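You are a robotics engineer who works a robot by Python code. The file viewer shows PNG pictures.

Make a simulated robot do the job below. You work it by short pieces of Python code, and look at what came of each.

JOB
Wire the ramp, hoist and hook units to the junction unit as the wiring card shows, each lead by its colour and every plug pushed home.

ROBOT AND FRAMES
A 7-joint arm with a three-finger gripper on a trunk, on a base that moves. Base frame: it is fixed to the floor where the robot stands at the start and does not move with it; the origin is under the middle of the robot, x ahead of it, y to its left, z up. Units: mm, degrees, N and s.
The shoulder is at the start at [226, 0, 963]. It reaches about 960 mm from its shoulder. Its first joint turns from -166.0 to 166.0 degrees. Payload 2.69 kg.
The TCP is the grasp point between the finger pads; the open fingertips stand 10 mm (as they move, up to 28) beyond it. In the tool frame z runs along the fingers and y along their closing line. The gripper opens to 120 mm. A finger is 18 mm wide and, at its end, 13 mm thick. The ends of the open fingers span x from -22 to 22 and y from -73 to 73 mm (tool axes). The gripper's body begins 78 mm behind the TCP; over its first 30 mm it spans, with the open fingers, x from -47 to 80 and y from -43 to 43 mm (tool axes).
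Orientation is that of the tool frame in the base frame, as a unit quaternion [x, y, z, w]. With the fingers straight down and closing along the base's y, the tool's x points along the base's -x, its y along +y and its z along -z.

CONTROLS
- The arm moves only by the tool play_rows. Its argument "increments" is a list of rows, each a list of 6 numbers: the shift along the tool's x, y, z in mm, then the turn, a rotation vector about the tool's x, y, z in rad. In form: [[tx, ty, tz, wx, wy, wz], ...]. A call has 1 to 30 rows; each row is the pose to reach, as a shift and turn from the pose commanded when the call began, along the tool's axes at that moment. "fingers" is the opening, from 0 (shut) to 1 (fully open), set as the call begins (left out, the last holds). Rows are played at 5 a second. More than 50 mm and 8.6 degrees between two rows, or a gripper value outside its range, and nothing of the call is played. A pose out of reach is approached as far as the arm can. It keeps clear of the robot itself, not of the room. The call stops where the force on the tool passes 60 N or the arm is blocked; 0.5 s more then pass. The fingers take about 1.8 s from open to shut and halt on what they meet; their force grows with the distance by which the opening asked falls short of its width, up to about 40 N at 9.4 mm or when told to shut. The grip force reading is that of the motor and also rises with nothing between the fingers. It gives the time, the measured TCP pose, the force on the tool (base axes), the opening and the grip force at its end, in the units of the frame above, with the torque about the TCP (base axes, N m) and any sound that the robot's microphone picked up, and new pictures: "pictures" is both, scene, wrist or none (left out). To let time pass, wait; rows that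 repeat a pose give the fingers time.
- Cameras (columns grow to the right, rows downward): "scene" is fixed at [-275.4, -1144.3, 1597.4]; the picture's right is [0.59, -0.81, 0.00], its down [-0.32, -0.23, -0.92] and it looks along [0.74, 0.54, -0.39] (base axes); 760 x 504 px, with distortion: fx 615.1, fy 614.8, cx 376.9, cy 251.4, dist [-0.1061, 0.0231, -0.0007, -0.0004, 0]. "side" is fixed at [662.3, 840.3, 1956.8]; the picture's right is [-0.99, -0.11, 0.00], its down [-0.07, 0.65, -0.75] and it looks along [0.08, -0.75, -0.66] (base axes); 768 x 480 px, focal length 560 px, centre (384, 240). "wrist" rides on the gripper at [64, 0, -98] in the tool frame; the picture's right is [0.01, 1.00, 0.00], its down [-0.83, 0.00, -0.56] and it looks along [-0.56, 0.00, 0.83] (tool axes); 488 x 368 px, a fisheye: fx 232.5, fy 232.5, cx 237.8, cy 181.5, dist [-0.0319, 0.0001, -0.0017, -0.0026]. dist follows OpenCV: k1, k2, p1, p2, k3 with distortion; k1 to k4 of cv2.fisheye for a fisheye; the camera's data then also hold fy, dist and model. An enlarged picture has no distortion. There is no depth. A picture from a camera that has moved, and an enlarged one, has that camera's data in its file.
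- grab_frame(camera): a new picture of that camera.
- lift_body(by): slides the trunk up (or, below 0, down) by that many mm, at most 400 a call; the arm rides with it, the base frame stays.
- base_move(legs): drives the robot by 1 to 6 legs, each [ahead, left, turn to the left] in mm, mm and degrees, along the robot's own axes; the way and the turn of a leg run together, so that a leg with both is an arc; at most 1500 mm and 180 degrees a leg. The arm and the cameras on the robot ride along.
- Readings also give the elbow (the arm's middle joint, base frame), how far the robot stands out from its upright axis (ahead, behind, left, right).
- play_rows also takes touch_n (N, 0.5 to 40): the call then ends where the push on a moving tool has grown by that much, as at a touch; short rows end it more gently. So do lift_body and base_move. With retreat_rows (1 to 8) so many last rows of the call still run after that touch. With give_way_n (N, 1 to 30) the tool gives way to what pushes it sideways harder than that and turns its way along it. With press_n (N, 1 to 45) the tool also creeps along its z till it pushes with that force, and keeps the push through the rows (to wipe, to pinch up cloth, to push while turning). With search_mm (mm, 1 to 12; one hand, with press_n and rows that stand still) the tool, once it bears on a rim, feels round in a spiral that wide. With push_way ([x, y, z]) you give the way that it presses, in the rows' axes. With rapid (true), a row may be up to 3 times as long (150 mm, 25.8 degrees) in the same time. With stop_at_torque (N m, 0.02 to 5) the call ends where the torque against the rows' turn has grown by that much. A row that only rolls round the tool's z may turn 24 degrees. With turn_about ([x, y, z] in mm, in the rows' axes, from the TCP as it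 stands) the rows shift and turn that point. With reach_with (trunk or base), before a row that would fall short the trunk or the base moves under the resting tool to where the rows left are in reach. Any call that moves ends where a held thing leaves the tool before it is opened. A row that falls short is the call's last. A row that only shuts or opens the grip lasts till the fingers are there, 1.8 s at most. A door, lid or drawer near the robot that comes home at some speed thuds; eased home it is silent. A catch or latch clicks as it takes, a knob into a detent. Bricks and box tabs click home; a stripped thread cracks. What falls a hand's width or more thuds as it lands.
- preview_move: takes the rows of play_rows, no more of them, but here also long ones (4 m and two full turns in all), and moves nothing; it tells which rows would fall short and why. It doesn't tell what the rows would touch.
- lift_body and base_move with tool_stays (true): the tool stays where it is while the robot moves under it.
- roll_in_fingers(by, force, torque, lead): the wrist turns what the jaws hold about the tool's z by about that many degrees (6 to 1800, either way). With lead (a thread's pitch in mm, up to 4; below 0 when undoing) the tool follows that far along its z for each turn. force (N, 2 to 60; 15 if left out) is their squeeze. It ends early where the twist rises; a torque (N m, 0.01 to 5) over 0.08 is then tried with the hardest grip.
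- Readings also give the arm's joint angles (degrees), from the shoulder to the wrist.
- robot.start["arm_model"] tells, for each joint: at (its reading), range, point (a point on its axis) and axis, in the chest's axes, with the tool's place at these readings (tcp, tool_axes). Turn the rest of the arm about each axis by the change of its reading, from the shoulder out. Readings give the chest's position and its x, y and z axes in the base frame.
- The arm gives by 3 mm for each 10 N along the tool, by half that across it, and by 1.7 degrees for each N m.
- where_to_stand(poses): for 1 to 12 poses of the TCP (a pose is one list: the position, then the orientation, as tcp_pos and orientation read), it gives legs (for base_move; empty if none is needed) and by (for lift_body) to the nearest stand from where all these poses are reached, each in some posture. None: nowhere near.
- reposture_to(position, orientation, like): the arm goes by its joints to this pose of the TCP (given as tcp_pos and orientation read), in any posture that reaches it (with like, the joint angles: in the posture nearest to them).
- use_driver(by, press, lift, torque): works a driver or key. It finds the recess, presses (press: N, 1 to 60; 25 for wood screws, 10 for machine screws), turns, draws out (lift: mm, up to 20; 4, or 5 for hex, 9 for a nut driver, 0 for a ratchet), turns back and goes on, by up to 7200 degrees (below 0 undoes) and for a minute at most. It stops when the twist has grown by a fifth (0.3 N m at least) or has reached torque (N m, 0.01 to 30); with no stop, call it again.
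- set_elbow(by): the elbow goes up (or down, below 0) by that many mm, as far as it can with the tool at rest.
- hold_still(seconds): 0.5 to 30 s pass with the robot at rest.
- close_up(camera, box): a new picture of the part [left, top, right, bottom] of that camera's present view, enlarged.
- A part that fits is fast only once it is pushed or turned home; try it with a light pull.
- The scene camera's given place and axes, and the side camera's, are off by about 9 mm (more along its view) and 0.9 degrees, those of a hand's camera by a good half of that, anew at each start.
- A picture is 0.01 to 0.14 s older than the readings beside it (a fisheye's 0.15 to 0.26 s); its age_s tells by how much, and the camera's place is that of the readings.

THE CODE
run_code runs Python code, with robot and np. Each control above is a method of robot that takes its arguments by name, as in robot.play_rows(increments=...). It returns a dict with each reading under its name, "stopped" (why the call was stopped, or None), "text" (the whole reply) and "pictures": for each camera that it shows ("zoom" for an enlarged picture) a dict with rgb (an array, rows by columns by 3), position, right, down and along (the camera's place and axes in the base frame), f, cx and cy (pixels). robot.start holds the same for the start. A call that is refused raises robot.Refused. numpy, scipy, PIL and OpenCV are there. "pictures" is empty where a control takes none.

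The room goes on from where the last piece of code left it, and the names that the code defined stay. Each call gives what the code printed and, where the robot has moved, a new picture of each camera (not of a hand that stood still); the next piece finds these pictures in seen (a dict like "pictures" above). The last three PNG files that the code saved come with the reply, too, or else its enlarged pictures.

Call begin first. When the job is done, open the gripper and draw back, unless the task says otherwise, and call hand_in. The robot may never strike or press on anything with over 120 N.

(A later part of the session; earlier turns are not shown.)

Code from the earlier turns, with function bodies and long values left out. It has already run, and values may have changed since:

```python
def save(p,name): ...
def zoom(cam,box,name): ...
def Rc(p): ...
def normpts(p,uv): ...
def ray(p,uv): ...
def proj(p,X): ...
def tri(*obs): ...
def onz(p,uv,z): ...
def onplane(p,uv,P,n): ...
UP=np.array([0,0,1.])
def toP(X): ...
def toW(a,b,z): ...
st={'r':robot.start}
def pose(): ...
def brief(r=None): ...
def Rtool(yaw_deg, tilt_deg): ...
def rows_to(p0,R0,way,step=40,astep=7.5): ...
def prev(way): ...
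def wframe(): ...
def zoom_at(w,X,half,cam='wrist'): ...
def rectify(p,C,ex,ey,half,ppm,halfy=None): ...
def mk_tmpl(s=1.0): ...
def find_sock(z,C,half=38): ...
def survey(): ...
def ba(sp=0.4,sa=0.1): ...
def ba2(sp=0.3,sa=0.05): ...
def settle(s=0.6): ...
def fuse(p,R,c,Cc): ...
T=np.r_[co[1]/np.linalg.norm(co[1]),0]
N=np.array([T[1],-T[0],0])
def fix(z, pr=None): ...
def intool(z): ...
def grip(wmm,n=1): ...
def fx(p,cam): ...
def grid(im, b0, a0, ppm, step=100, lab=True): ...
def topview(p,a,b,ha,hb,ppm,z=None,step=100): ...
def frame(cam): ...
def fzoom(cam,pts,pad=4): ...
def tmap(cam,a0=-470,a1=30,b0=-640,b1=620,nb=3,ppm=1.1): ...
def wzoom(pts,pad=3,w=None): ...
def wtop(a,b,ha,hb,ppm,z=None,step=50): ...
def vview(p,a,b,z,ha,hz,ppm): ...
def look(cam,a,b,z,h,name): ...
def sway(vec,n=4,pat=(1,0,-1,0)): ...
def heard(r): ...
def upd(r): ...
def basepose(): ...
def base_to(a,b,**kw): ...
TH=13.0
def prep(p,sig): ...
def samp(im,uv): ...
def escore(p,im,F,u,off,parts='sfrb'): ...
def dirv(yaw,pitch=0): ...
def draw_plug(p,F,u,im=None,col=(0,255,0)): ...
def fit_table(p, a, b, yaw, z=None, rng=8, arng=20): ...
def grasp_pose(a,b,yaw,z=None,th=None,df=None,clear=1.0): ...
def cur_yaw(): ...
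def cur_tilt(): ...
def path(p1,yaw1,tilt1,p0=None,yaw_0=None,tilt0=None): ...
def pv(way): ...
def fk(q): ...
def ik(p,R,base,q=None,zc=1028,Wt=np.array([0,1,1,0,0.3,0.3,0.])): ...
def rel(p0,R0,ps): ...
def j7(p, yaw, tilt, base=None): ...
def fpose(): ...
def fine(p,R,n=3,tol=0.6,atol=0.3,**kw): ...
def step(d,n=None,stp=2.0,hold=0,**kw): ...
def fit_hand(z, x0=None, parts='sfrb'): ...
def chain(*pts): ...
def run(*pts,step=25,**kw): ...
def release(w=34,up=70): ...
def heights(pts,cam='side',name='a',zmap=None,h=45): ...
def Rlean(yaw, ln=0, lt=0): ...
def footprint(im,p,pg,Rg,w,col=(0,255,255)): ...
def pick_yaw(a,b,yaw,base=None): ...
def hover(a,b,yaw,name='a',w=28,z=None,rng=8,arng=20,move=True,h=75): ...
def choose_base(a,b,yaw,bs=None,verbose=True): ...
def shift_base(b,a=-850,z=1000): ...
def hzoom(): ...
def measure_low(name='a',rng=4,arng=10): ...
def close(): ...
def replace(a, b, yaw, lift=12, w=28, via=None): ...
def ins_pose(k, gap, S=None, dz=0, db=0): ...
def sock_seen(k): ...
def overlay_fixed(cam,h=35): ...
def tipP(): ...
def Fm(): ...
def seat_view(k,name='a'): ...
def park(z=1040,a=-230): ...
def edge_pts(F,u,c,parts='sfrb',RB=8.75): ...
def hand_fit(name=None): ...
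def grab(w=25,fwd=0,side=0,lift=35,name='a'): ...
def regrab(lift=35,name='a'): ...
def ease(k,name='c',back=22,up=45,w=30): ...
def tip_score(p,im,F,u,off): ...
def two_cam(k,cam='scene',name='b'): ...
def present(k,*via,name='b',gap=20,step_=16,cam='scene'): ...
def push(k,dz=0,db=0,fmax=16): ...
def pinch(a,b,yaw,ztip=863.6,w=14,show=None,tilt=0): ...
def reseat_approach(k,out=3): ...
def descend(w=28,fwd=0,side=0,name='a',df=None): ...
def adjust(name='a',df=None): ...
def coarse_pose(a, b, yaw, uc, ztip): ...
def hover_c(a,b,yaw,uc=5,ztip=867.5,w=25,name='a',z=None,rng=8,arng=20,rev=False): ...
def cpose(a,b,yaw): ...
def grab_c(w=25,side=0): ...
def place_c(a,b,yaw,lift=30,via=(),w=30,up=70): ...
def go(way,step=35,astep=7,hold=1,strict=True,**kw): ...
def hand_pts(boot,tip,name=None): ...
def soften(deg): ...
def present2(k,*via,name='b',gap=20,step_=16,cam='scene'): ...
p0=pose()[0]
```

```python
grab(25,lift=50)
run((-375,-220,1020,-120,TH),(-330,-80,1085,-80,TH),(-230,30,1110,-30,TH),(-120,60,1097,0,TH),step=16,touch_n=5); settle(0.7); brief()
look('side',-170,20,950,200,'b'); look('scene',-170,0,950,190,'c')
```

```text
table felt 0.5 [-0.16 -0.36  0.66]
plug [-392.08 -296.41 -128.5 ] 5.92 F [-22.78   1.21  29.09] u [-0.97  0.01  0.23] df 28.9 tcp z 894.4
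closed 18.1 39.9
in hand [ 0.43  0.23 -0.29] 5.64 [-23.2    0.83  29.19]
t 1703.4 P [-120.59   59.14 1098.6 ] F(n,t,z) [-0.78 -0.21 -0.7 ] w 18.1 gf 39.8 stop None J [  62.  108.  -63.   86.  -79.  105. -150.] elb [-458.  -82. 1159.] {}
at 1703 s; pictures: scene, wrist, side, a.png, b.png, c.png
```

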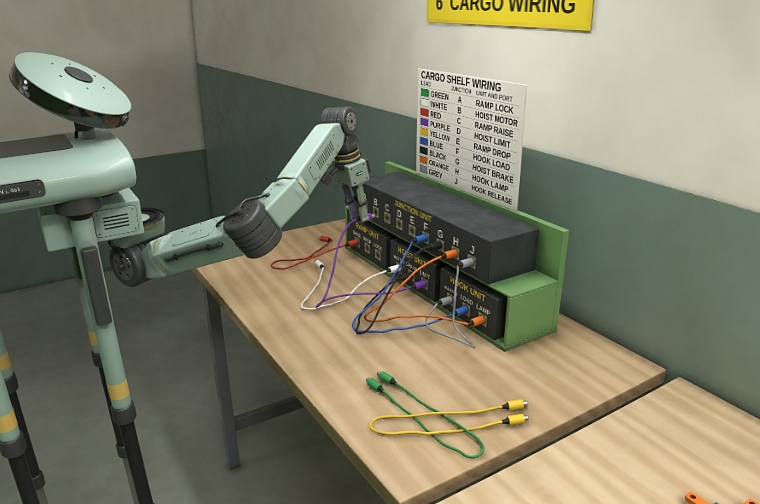

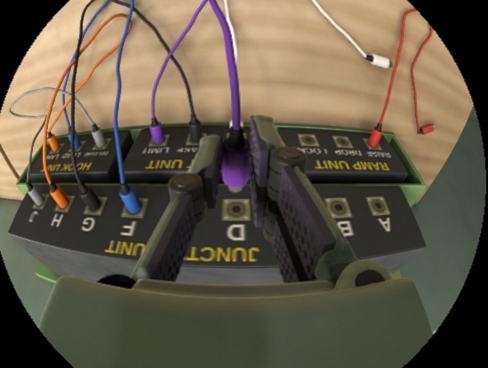

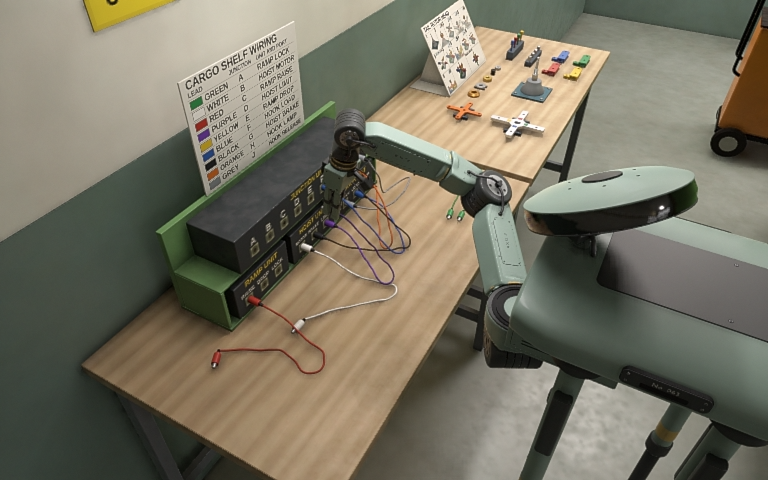

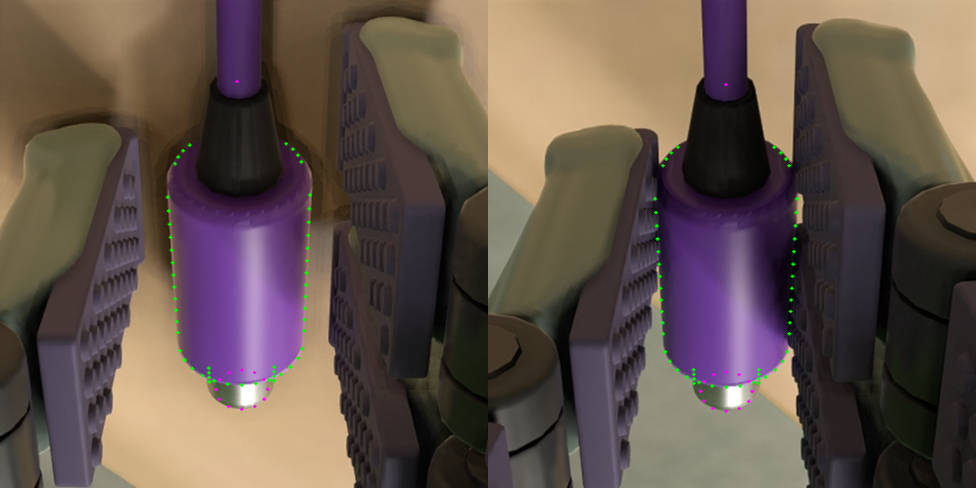

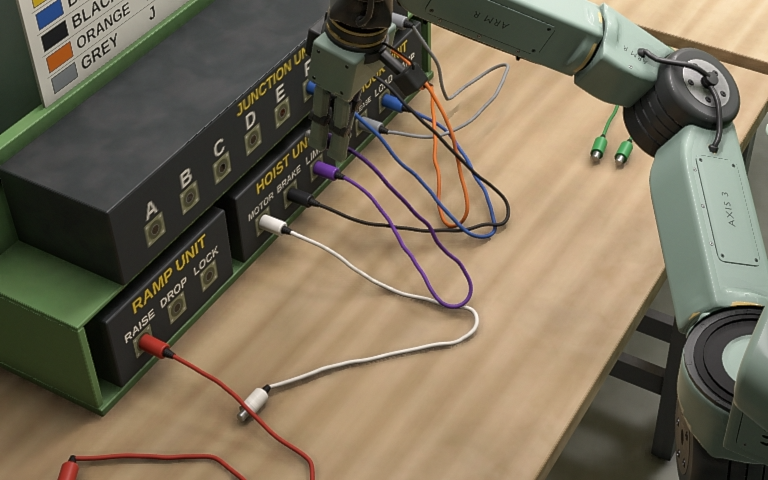

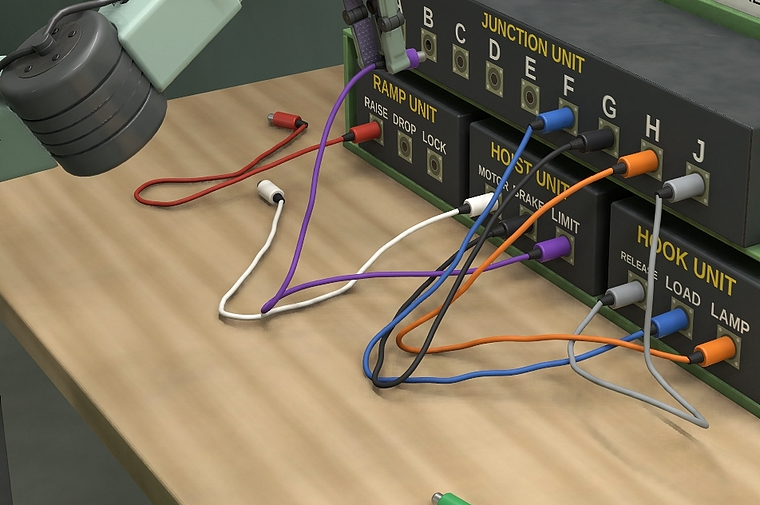

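```python
present('D')
```

```text
in hand [ 0.41 -0.22 -0.76] 5.94 [-23.18   0.38  29.19]
t 1708.8 P [ -59.55   60.26 1059.8 ] F(n,t,z) [ 1.12 -0.08  0.7 ] w 18.1 gf 40.2 stop None J [  56.  106.  -69.   78.  -84.  101. -155.] elb [-423.  -63. 1142.] {}
socket ok True 0.9 t 0.8 score 5.64 2.42 true-read (a,b,z) [ 0.58 -0.26 -1.49]
at 1709 s; pictures: scene, wrist, side, b.png
```

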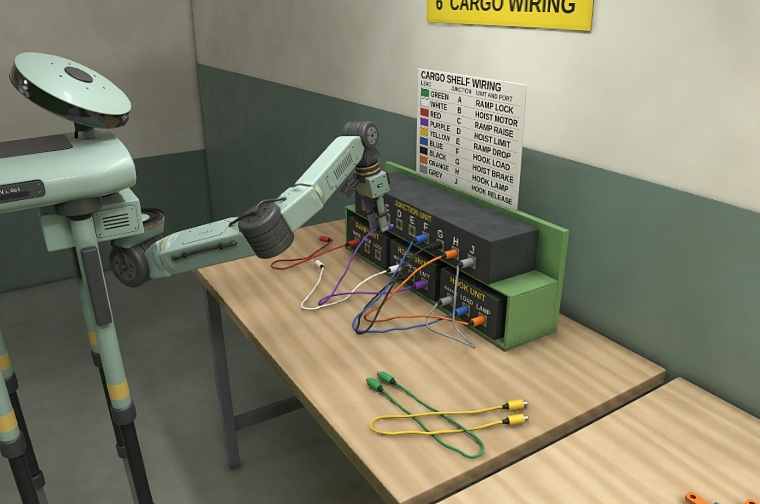

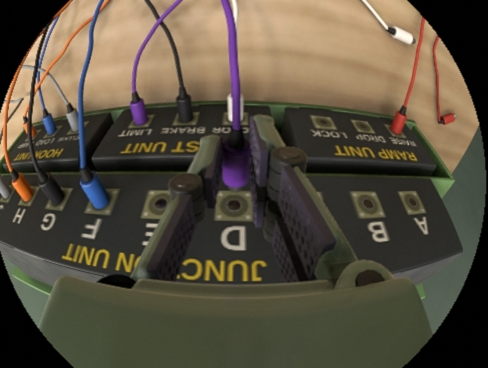

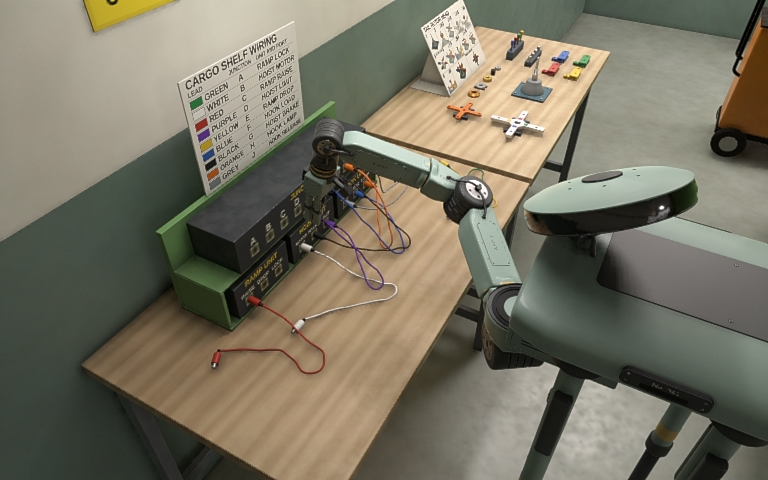

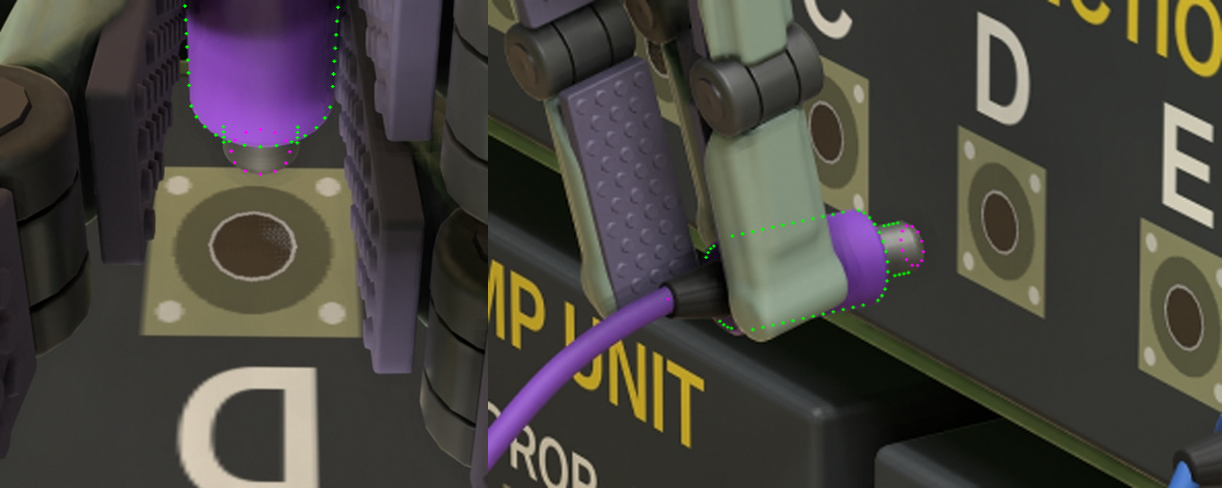

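```python
if push('D',dz=-0.3): ease('D')
```

```text
tip [-4.21 -0.2   0.52]
tip [ 2.82 -0.53 -0.36] [-4.81  0.24 -0.74] False
tip [ 5.55 -0.21 -0.17] [-9.68 -0.18 -0.72] False
tip [ 6.5  -1.03 -0.22] [-13.59   0.81  -1.1 ] False
   >> heard: snap
tip [ 9.07 -0.68 -0.42] [-10.15   0.53   0.02] False
tip [10.53 -0.73 -0.63] [-9.91 -0.32 -0.81] False
tip [10.64 -0.55 -0.69] [-14.58  -0.48  -1.09] False
snap True
pull [ 9.74 -0.21  0.86] [ 2.31 -1.03  0.01]
t 1732.0 P [ -91.24   58.35 1134.9 ] F(n,t,z) [-0.45  0.03 -0.4 ] w 29.6 gf 0.1 stop None J [  57.  112.  -64.   75.  -79.  107. -156.] elb [-435.  -57. 1177.] {}
at 1732 s; pictures: scene, wrist, side, c.png
```

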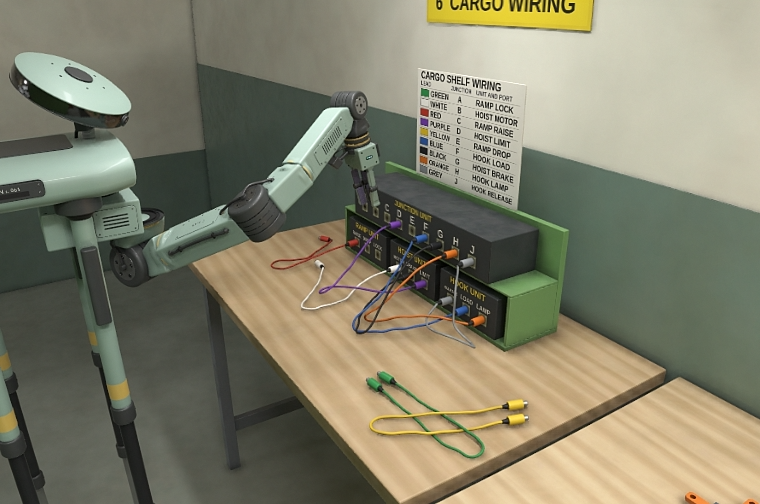

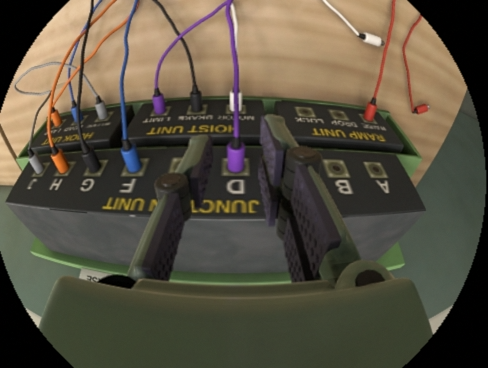

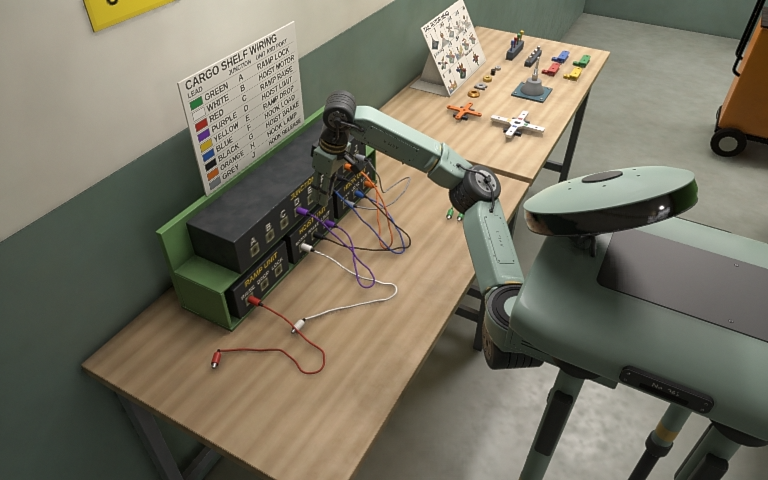

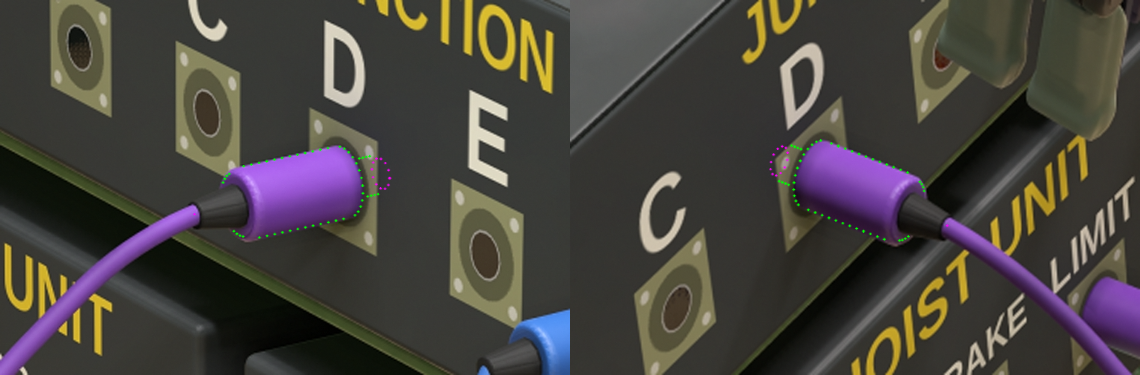

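```python
run((-200,120,1130,0,TH),(-230,210,1060,-45,5),(-230,220,1040,-90,0)); grip(100); settle(0.7)
save(wtop(-210,230,140,170,2.8,step=20),'a.png')
```

```text
at 1739 s; pictures: scene, wrist, side, a.png
```

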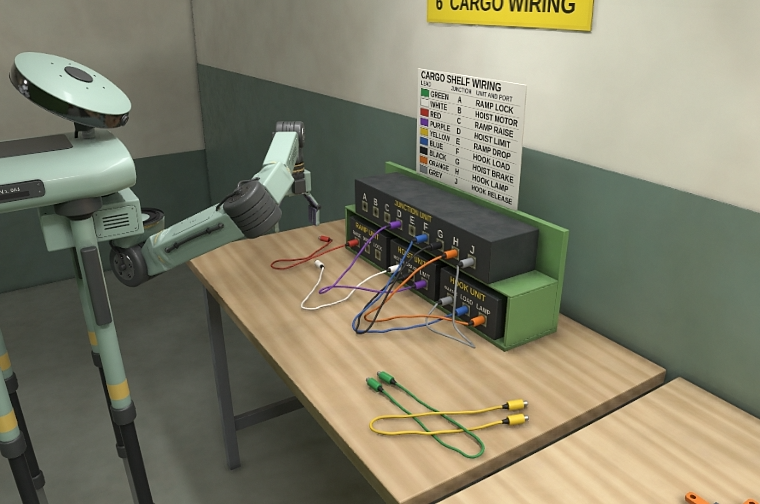

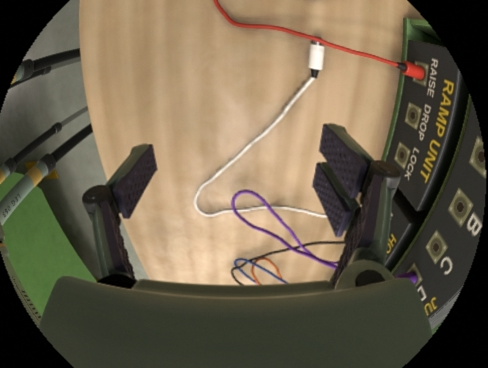

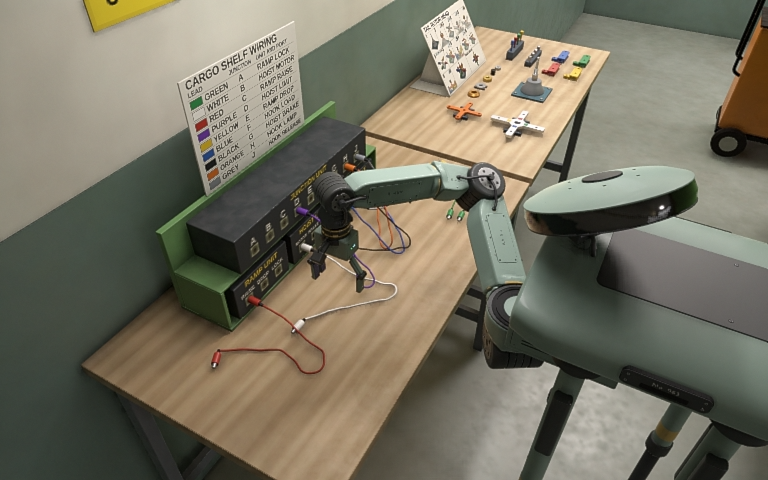

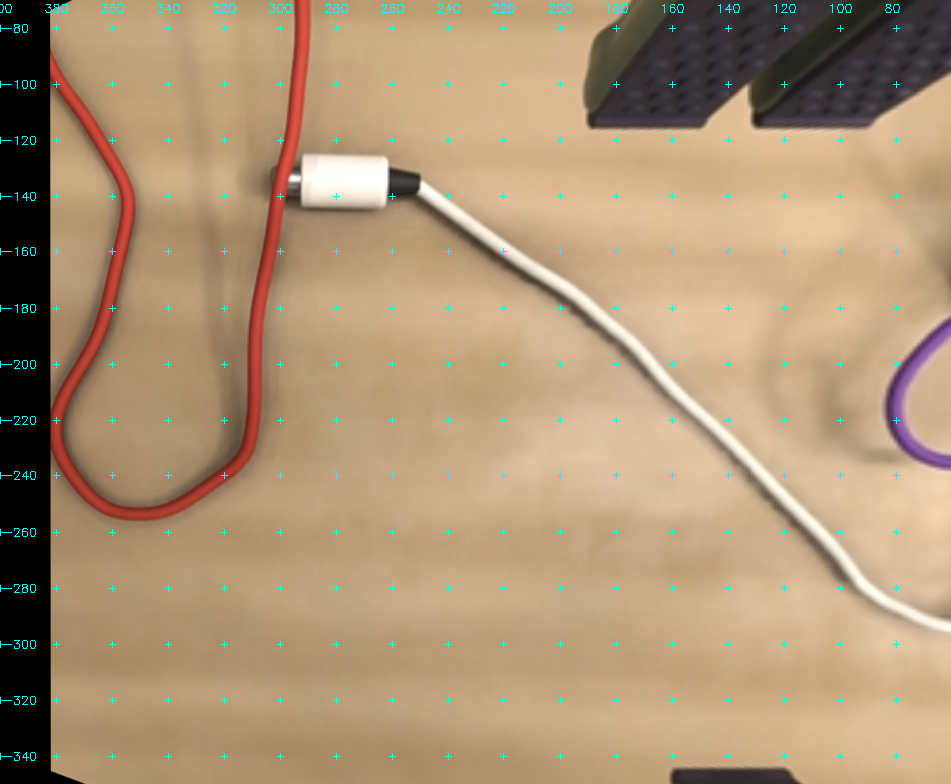

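```python
grip(46); run((-200,240,1020,-180,5),(-140,255,1000,-272,TH))
hover(-134,276,88,w=25)
```

```text
plug [-136.86  274.34 -271.14] 4.54
t 1749.5 P [-133.48  260.2   967.4 ] F(n,t,z) [ 0.02 -0.32  0.7 ] w 45.9 gf 0.1 stop None J [ 50. 108. -82.  96. -63.  86. 141.] elb [-397.  -35. 1149.] {}
at 1749 s; pictures: scene, wrist, side, a.png
```

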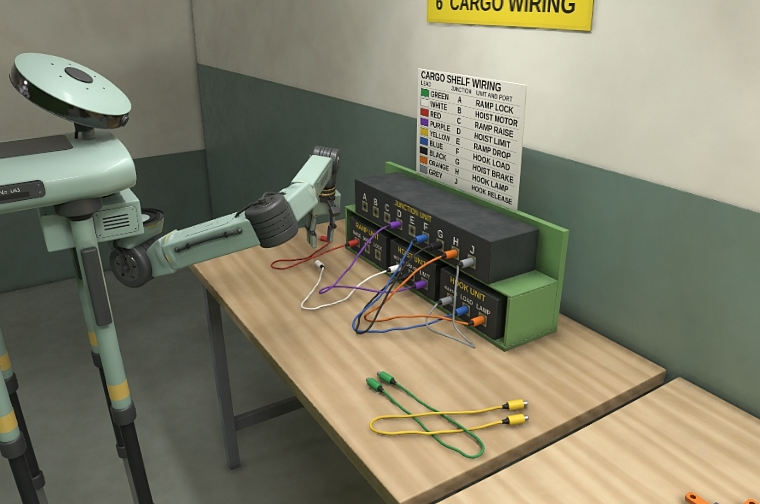

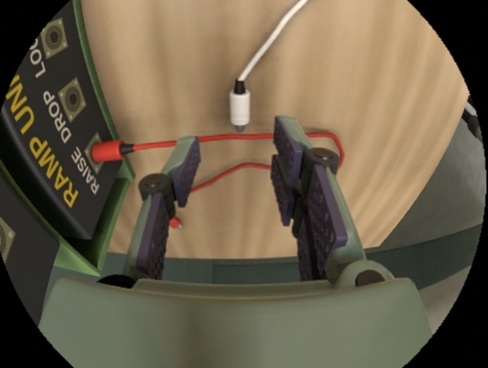

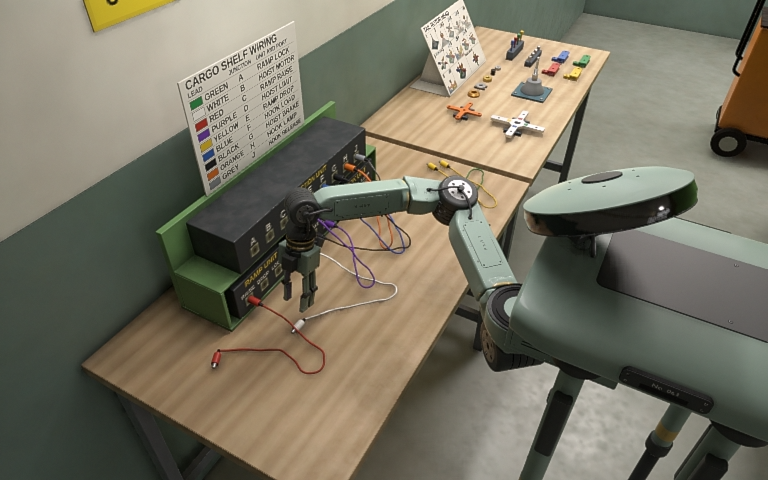

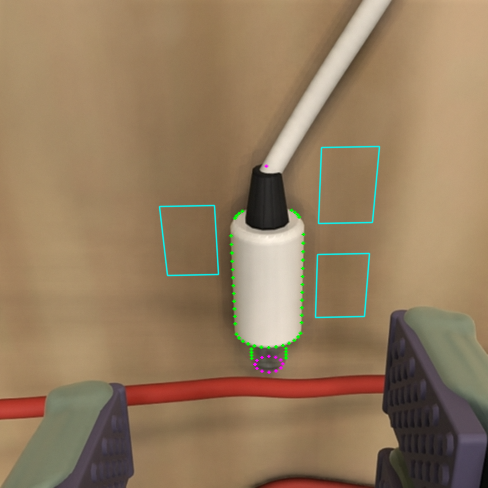

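```python
grab(25,lift=4)
step(-T*28-N*15+UP*2,stp=6,touch_n=4)
run((-190,225,920,-268,TH),(-310,235,925,-260,TH),(-370,320,920,-255,TH),step=12,touch_n=5)
replace(-385,400,-255,lift=8)
p,R=pose(); go((p+UP*90,R),step=15); settle(0.6)
look('side',-250,250,900,220,'b')
```

```text
table felt -0.6 [ 0.18 -0.02  0.66]
plug [-136.85  272.67 -271.4 ] 4.5 F [-23.92  -0.96  28.27] u [-0.97 -0.    0.23] df 29.7 tcp z 892.7
closed 17.9 40.1
in hand [-0.92  0.27  0.11] 3.78 [-23.02   0.87  28.07]
plug [-381.51  391.08 -233.01] 4.13 F [-13.51   5.38  26.86] u [-0.9   0.37  0.21] df 19.8 tcp z 894.2
at 1785 s; pictures: scene, wrist, side, a.png, b.png
```

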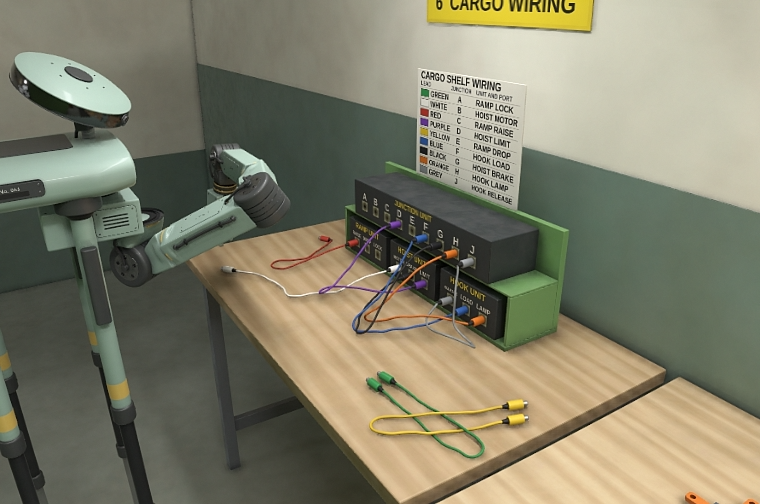

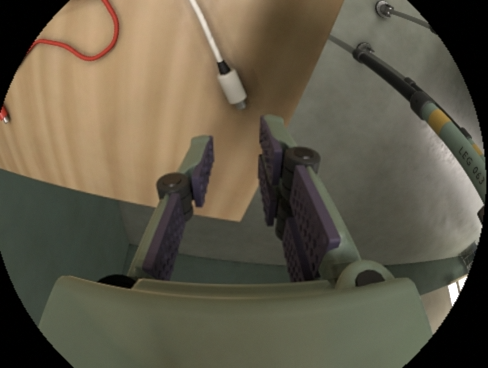

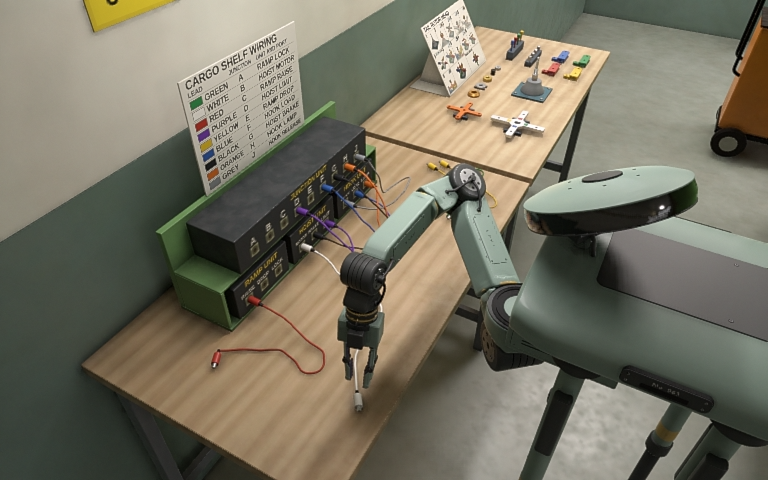

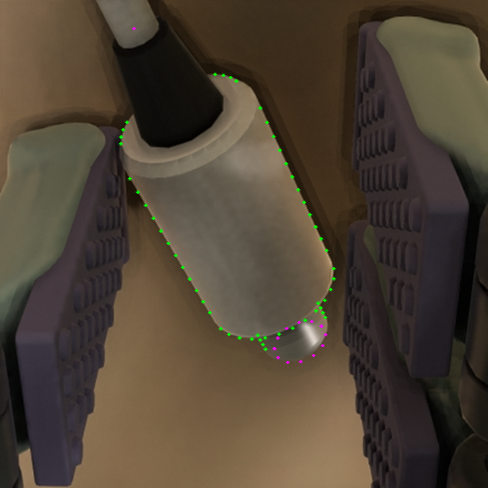

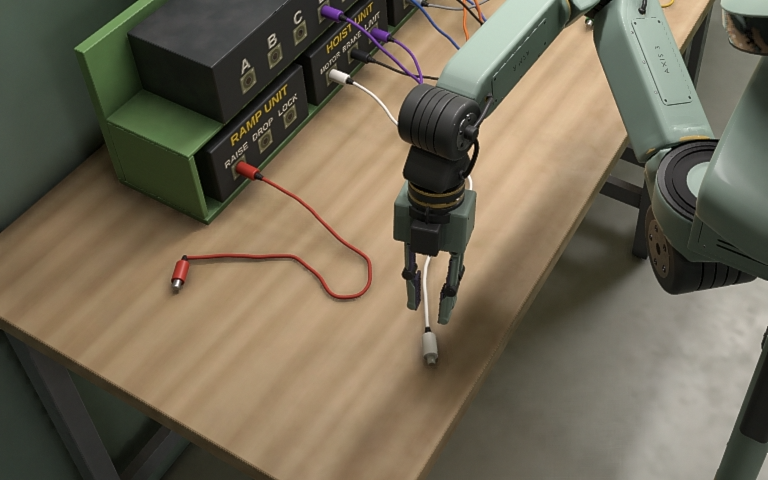

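```python
run((-340,300,1050,-180,5),(-330,210,1080,-90,0)); base_to(-880,-400); grip(100)
run((-290,-470,1070,-90,0)); settle(0.7); brief()
save(wtop(-260,-460,190,170,2.6),'a.png'); look('scene',-260,-480,870,150,'b')
```

```text
base [-879.6 -399.5    0.2] None
t 1800.1 P [-289.   -470.63 1069.  ] F(n,t,z) [-0.6 -0.9  0.4] w 99.9 gf 0.0 stop None J [ 73. 110. -59. 112. -58. 109. -40.] elb [-526. -709. 1172.] {}
at 1800 s; pictures: scene, wrist, side, a.png, b.png
```

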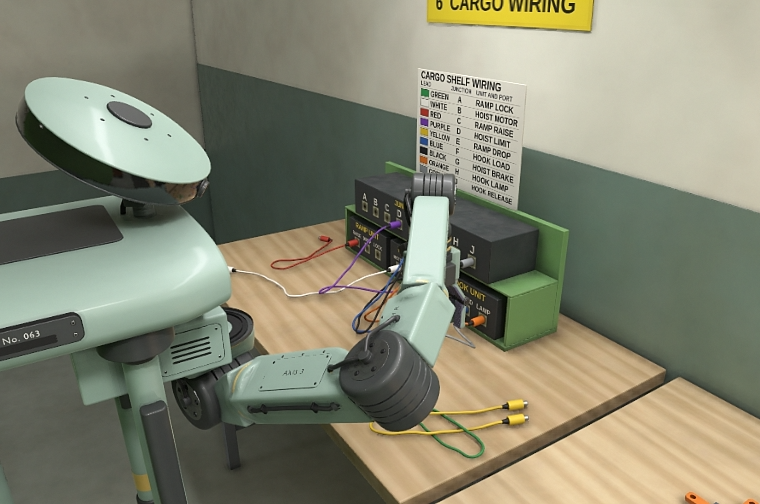

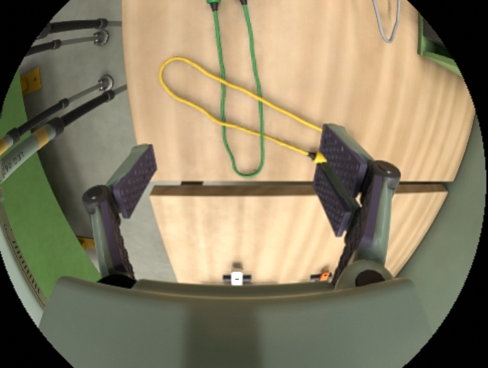

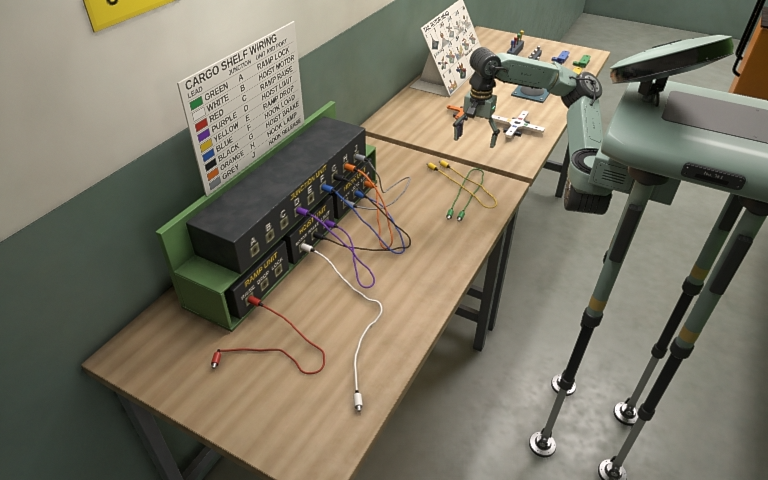

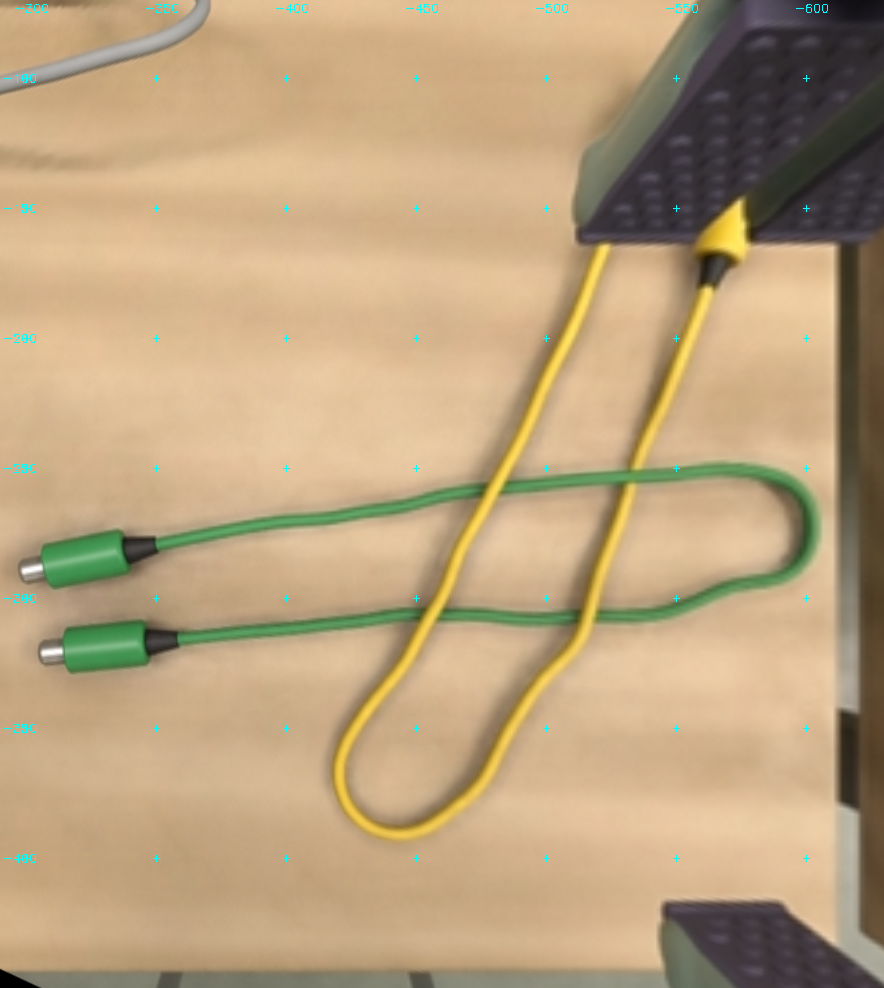

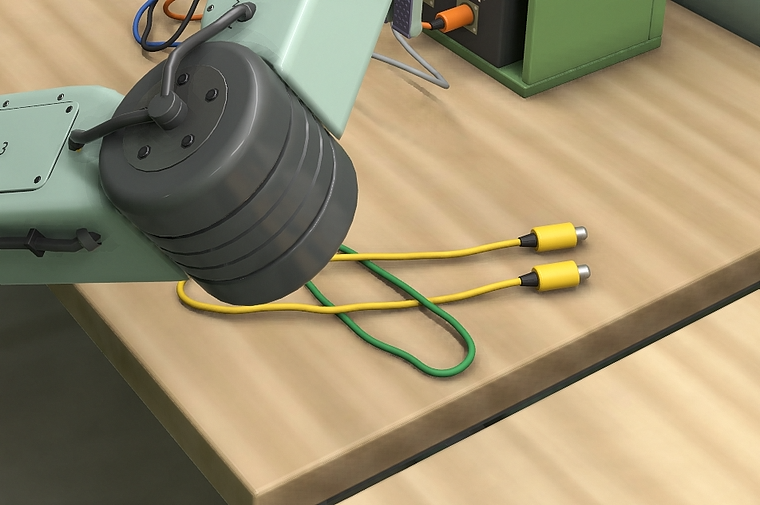

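```python
grip(30); run((-358,-481,1000,-27,0))
pinch(-358,-481,-27,ztip=862.2,w=16,show='a')
if st['r']['grip_width']>3.0:
    run((-352,-486,940,-27,0),(-320,-505,1020,-35,0),step=12,touch_n=5); settle(0.7); brief()
    look('side',-250,-500,920,150,'b')
```

```text
t 1813.6 P [-357.96 -481.11  889.2 ] F(n,t,z) [-0.22  0.02  0.6 ] w 3.4 gf 40.4 stop None J [  87.   99.  -75.  138.  -73.   93. -100.] elb [-598. -752. 1097.] {}
t 1820.3 P [-320.36 -505.11 1018.9 ] F(n,t,z) [-0.21  0.24 -0.3 ] w 3.4 gf 39.6 stop None J [  84.  108.  -62.  121.  -59.  102. -100.] elb [-587. -733. 1161.] {}
at 1820 s; pictures: scene, wrist, side, a.png, b.png
```

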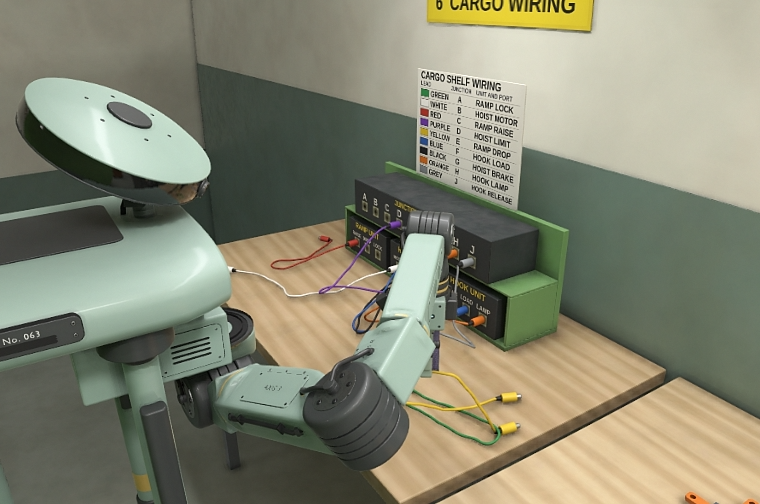

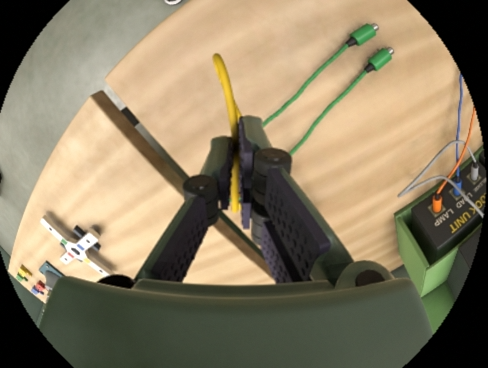

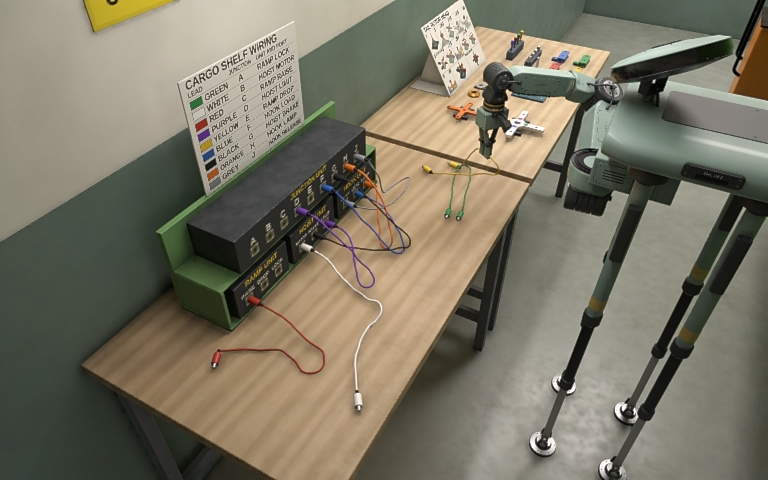

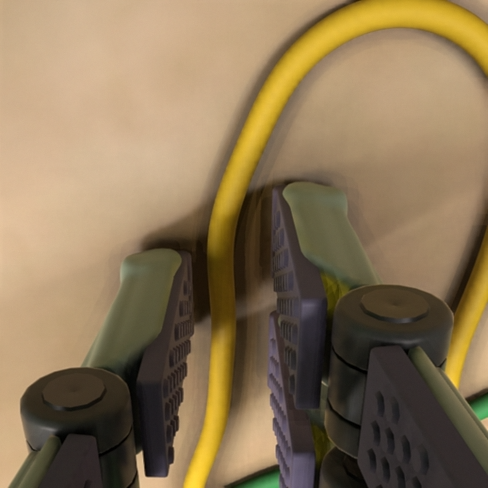

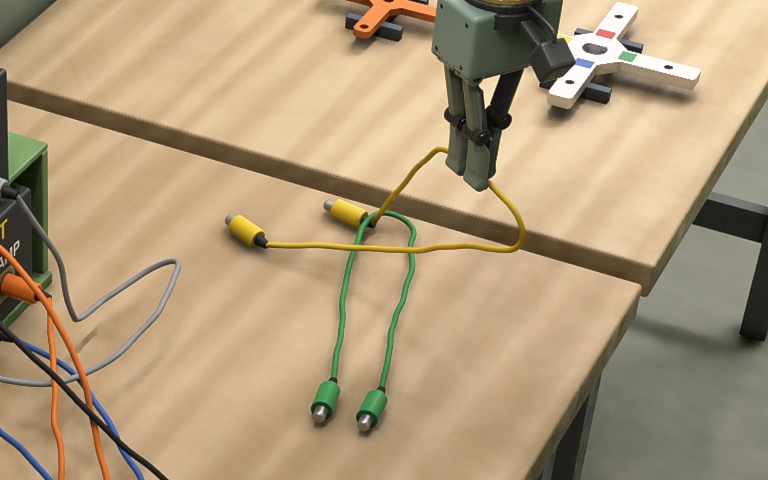

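```python
way=[(toW(-305,-500,1075),Rlean(-35,8)),(toW(-295,-495,1125),Rlean(-35,15))]
if pv(way): go(way,step=10,touch_n=5)
settle(0.8); brief()
look('side',-250,-520,930,130,'b'); look('scene',-250,-540,920,110,'a')
```

```text
t 1826.0 P [-293.45 -494.03 1126.5 ] F(n,t,z) [ 1.57 -0.65 -0.4 ] w 3.4 gf 40.1 stop None J [  83.  113.  -49.  114.  -61.  103. -100.] elb [-590. -717. 1191.] {}
at 1826 s; pictures: scene, wrist, side, b.png, a.png
```

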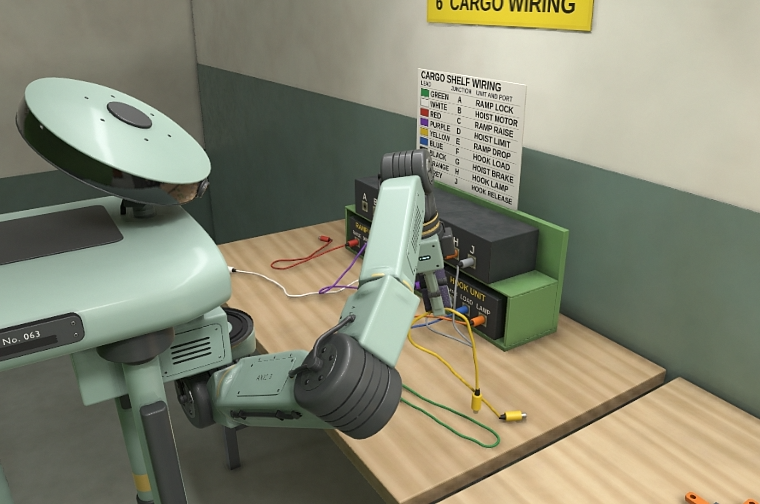

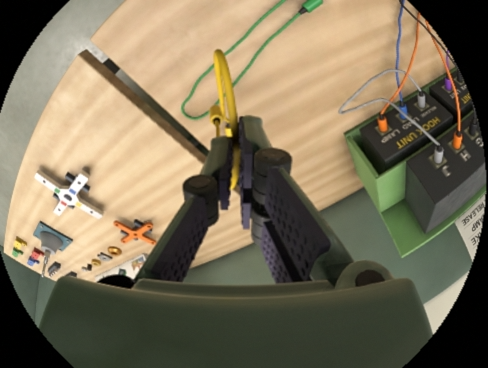

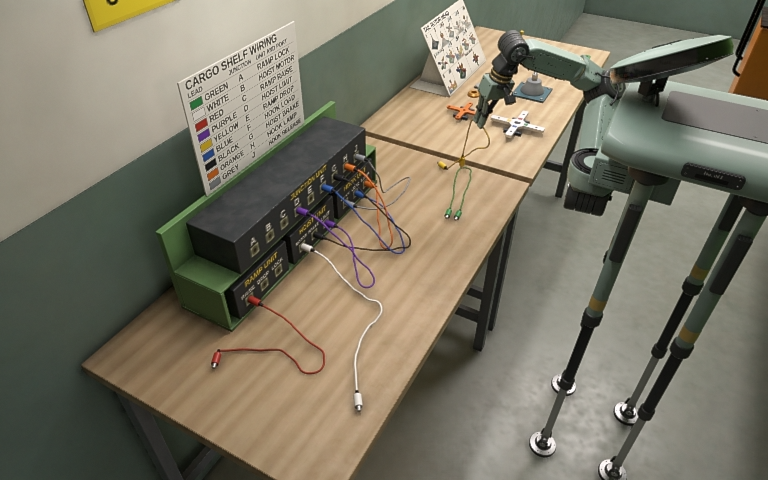

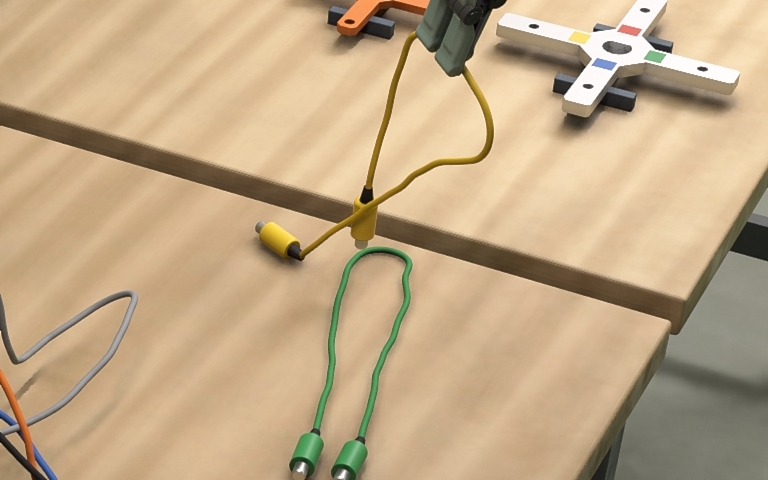

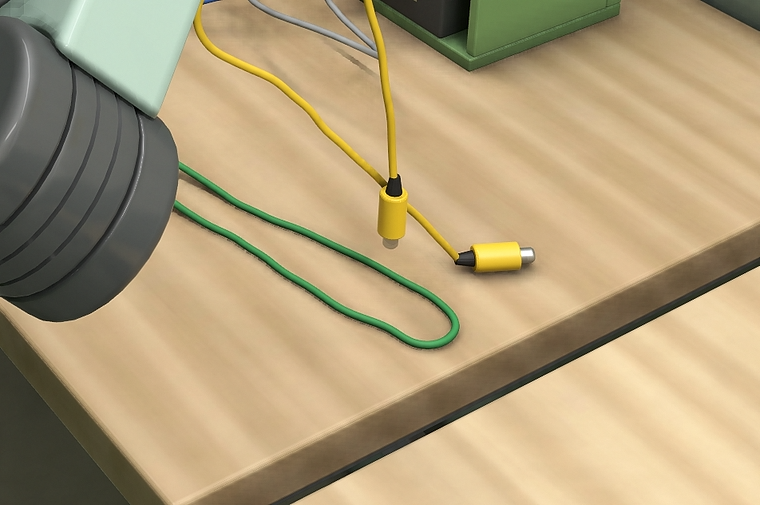

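```python
way=[(toW(-270,-500,1190),Rlean(-27,26)),(toW(-260,-490,1255),Rlean(-20,37))]
if pv(way): go(way,step=10,touch_n=5)
settle(1.5); brief()
D_=look('side',-250,-500,1000,170,'b'); S_=look('scene',-250,-510,960,150,'a')
```

```text
t 1835.1 P [-262.63 -490.53 1254.9 ] F(n,t,z) [ 0.74  0.31 -0.7 ] w 3.4 gf 40.2 stop None J [  79.  114.  -36.  106.  -73.  102. -117.] elb [-570. -702. 1205.] {}
at 1835 s; pictures: scene, wrist, side, b.png, a.png
```

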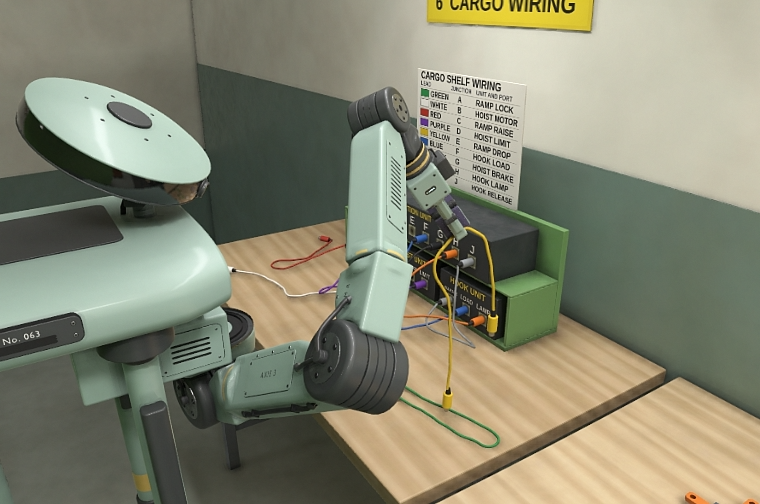

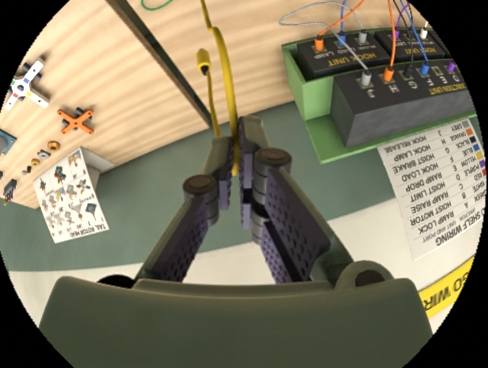

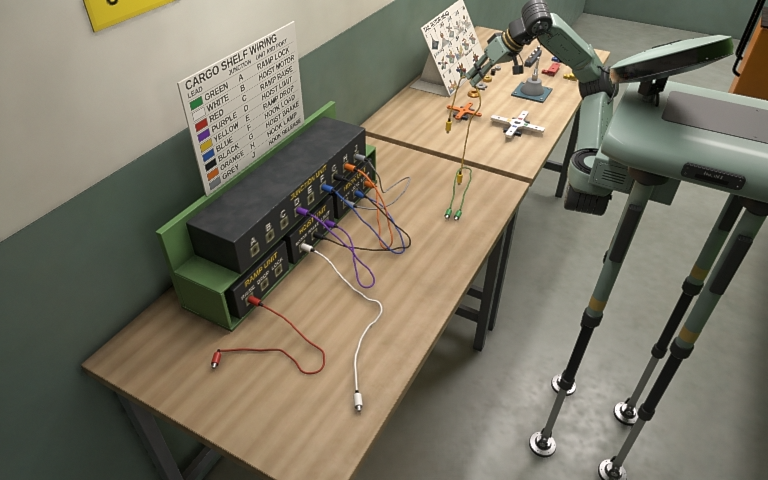

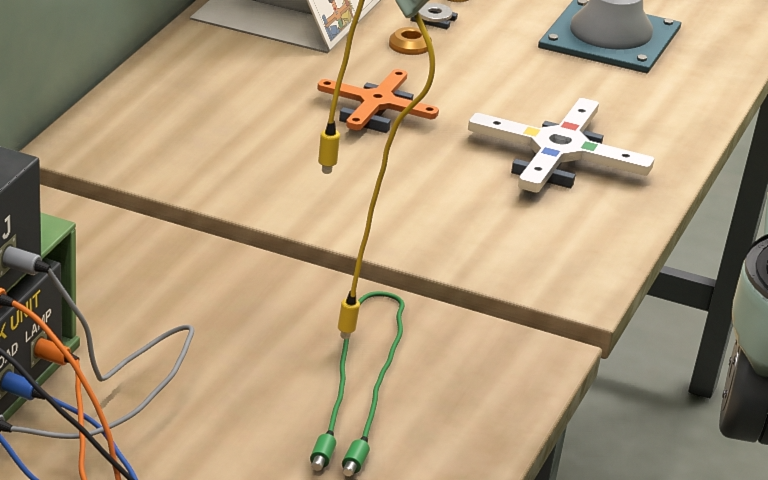

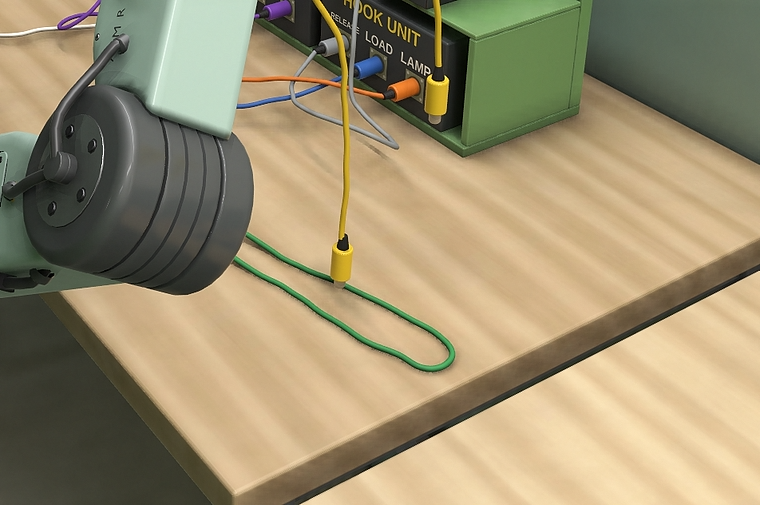

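```python
print(toP(tri((S_,(339,289)),(D_,(346,339)))[0]),toP(tri((S_,(435,123)),(D_,(327,173)))[0]))
base_to(-985,-380,touch_n=8); settle(0.8)
base_to(-985,260,touch_n=8); settle(1.5); brief()
D_=look('side',-330,170,1000,190,'b'); S_=look('scene',-330,170,1000,190,'a')
```

```text
[-239.46 -482.37  873.25] [-183.24 -517.11 1031.23]
base [-983.5 -379.9    0.2] None
base [-985.1  258.4    0. ] None
t 1856.4 P [-367.41  167.48 1255.4 ] F(n,t,z) [ 0.62 -0.18 -1.3 ] w 3.4 gf 39.8 stop None J [  79.  114.  -36.  106.  -73.  102. -117.] elb [-678.  -46. 1204.] {}
at 1857 s; pictures: scene, wrist, side, b.png, a.png
```

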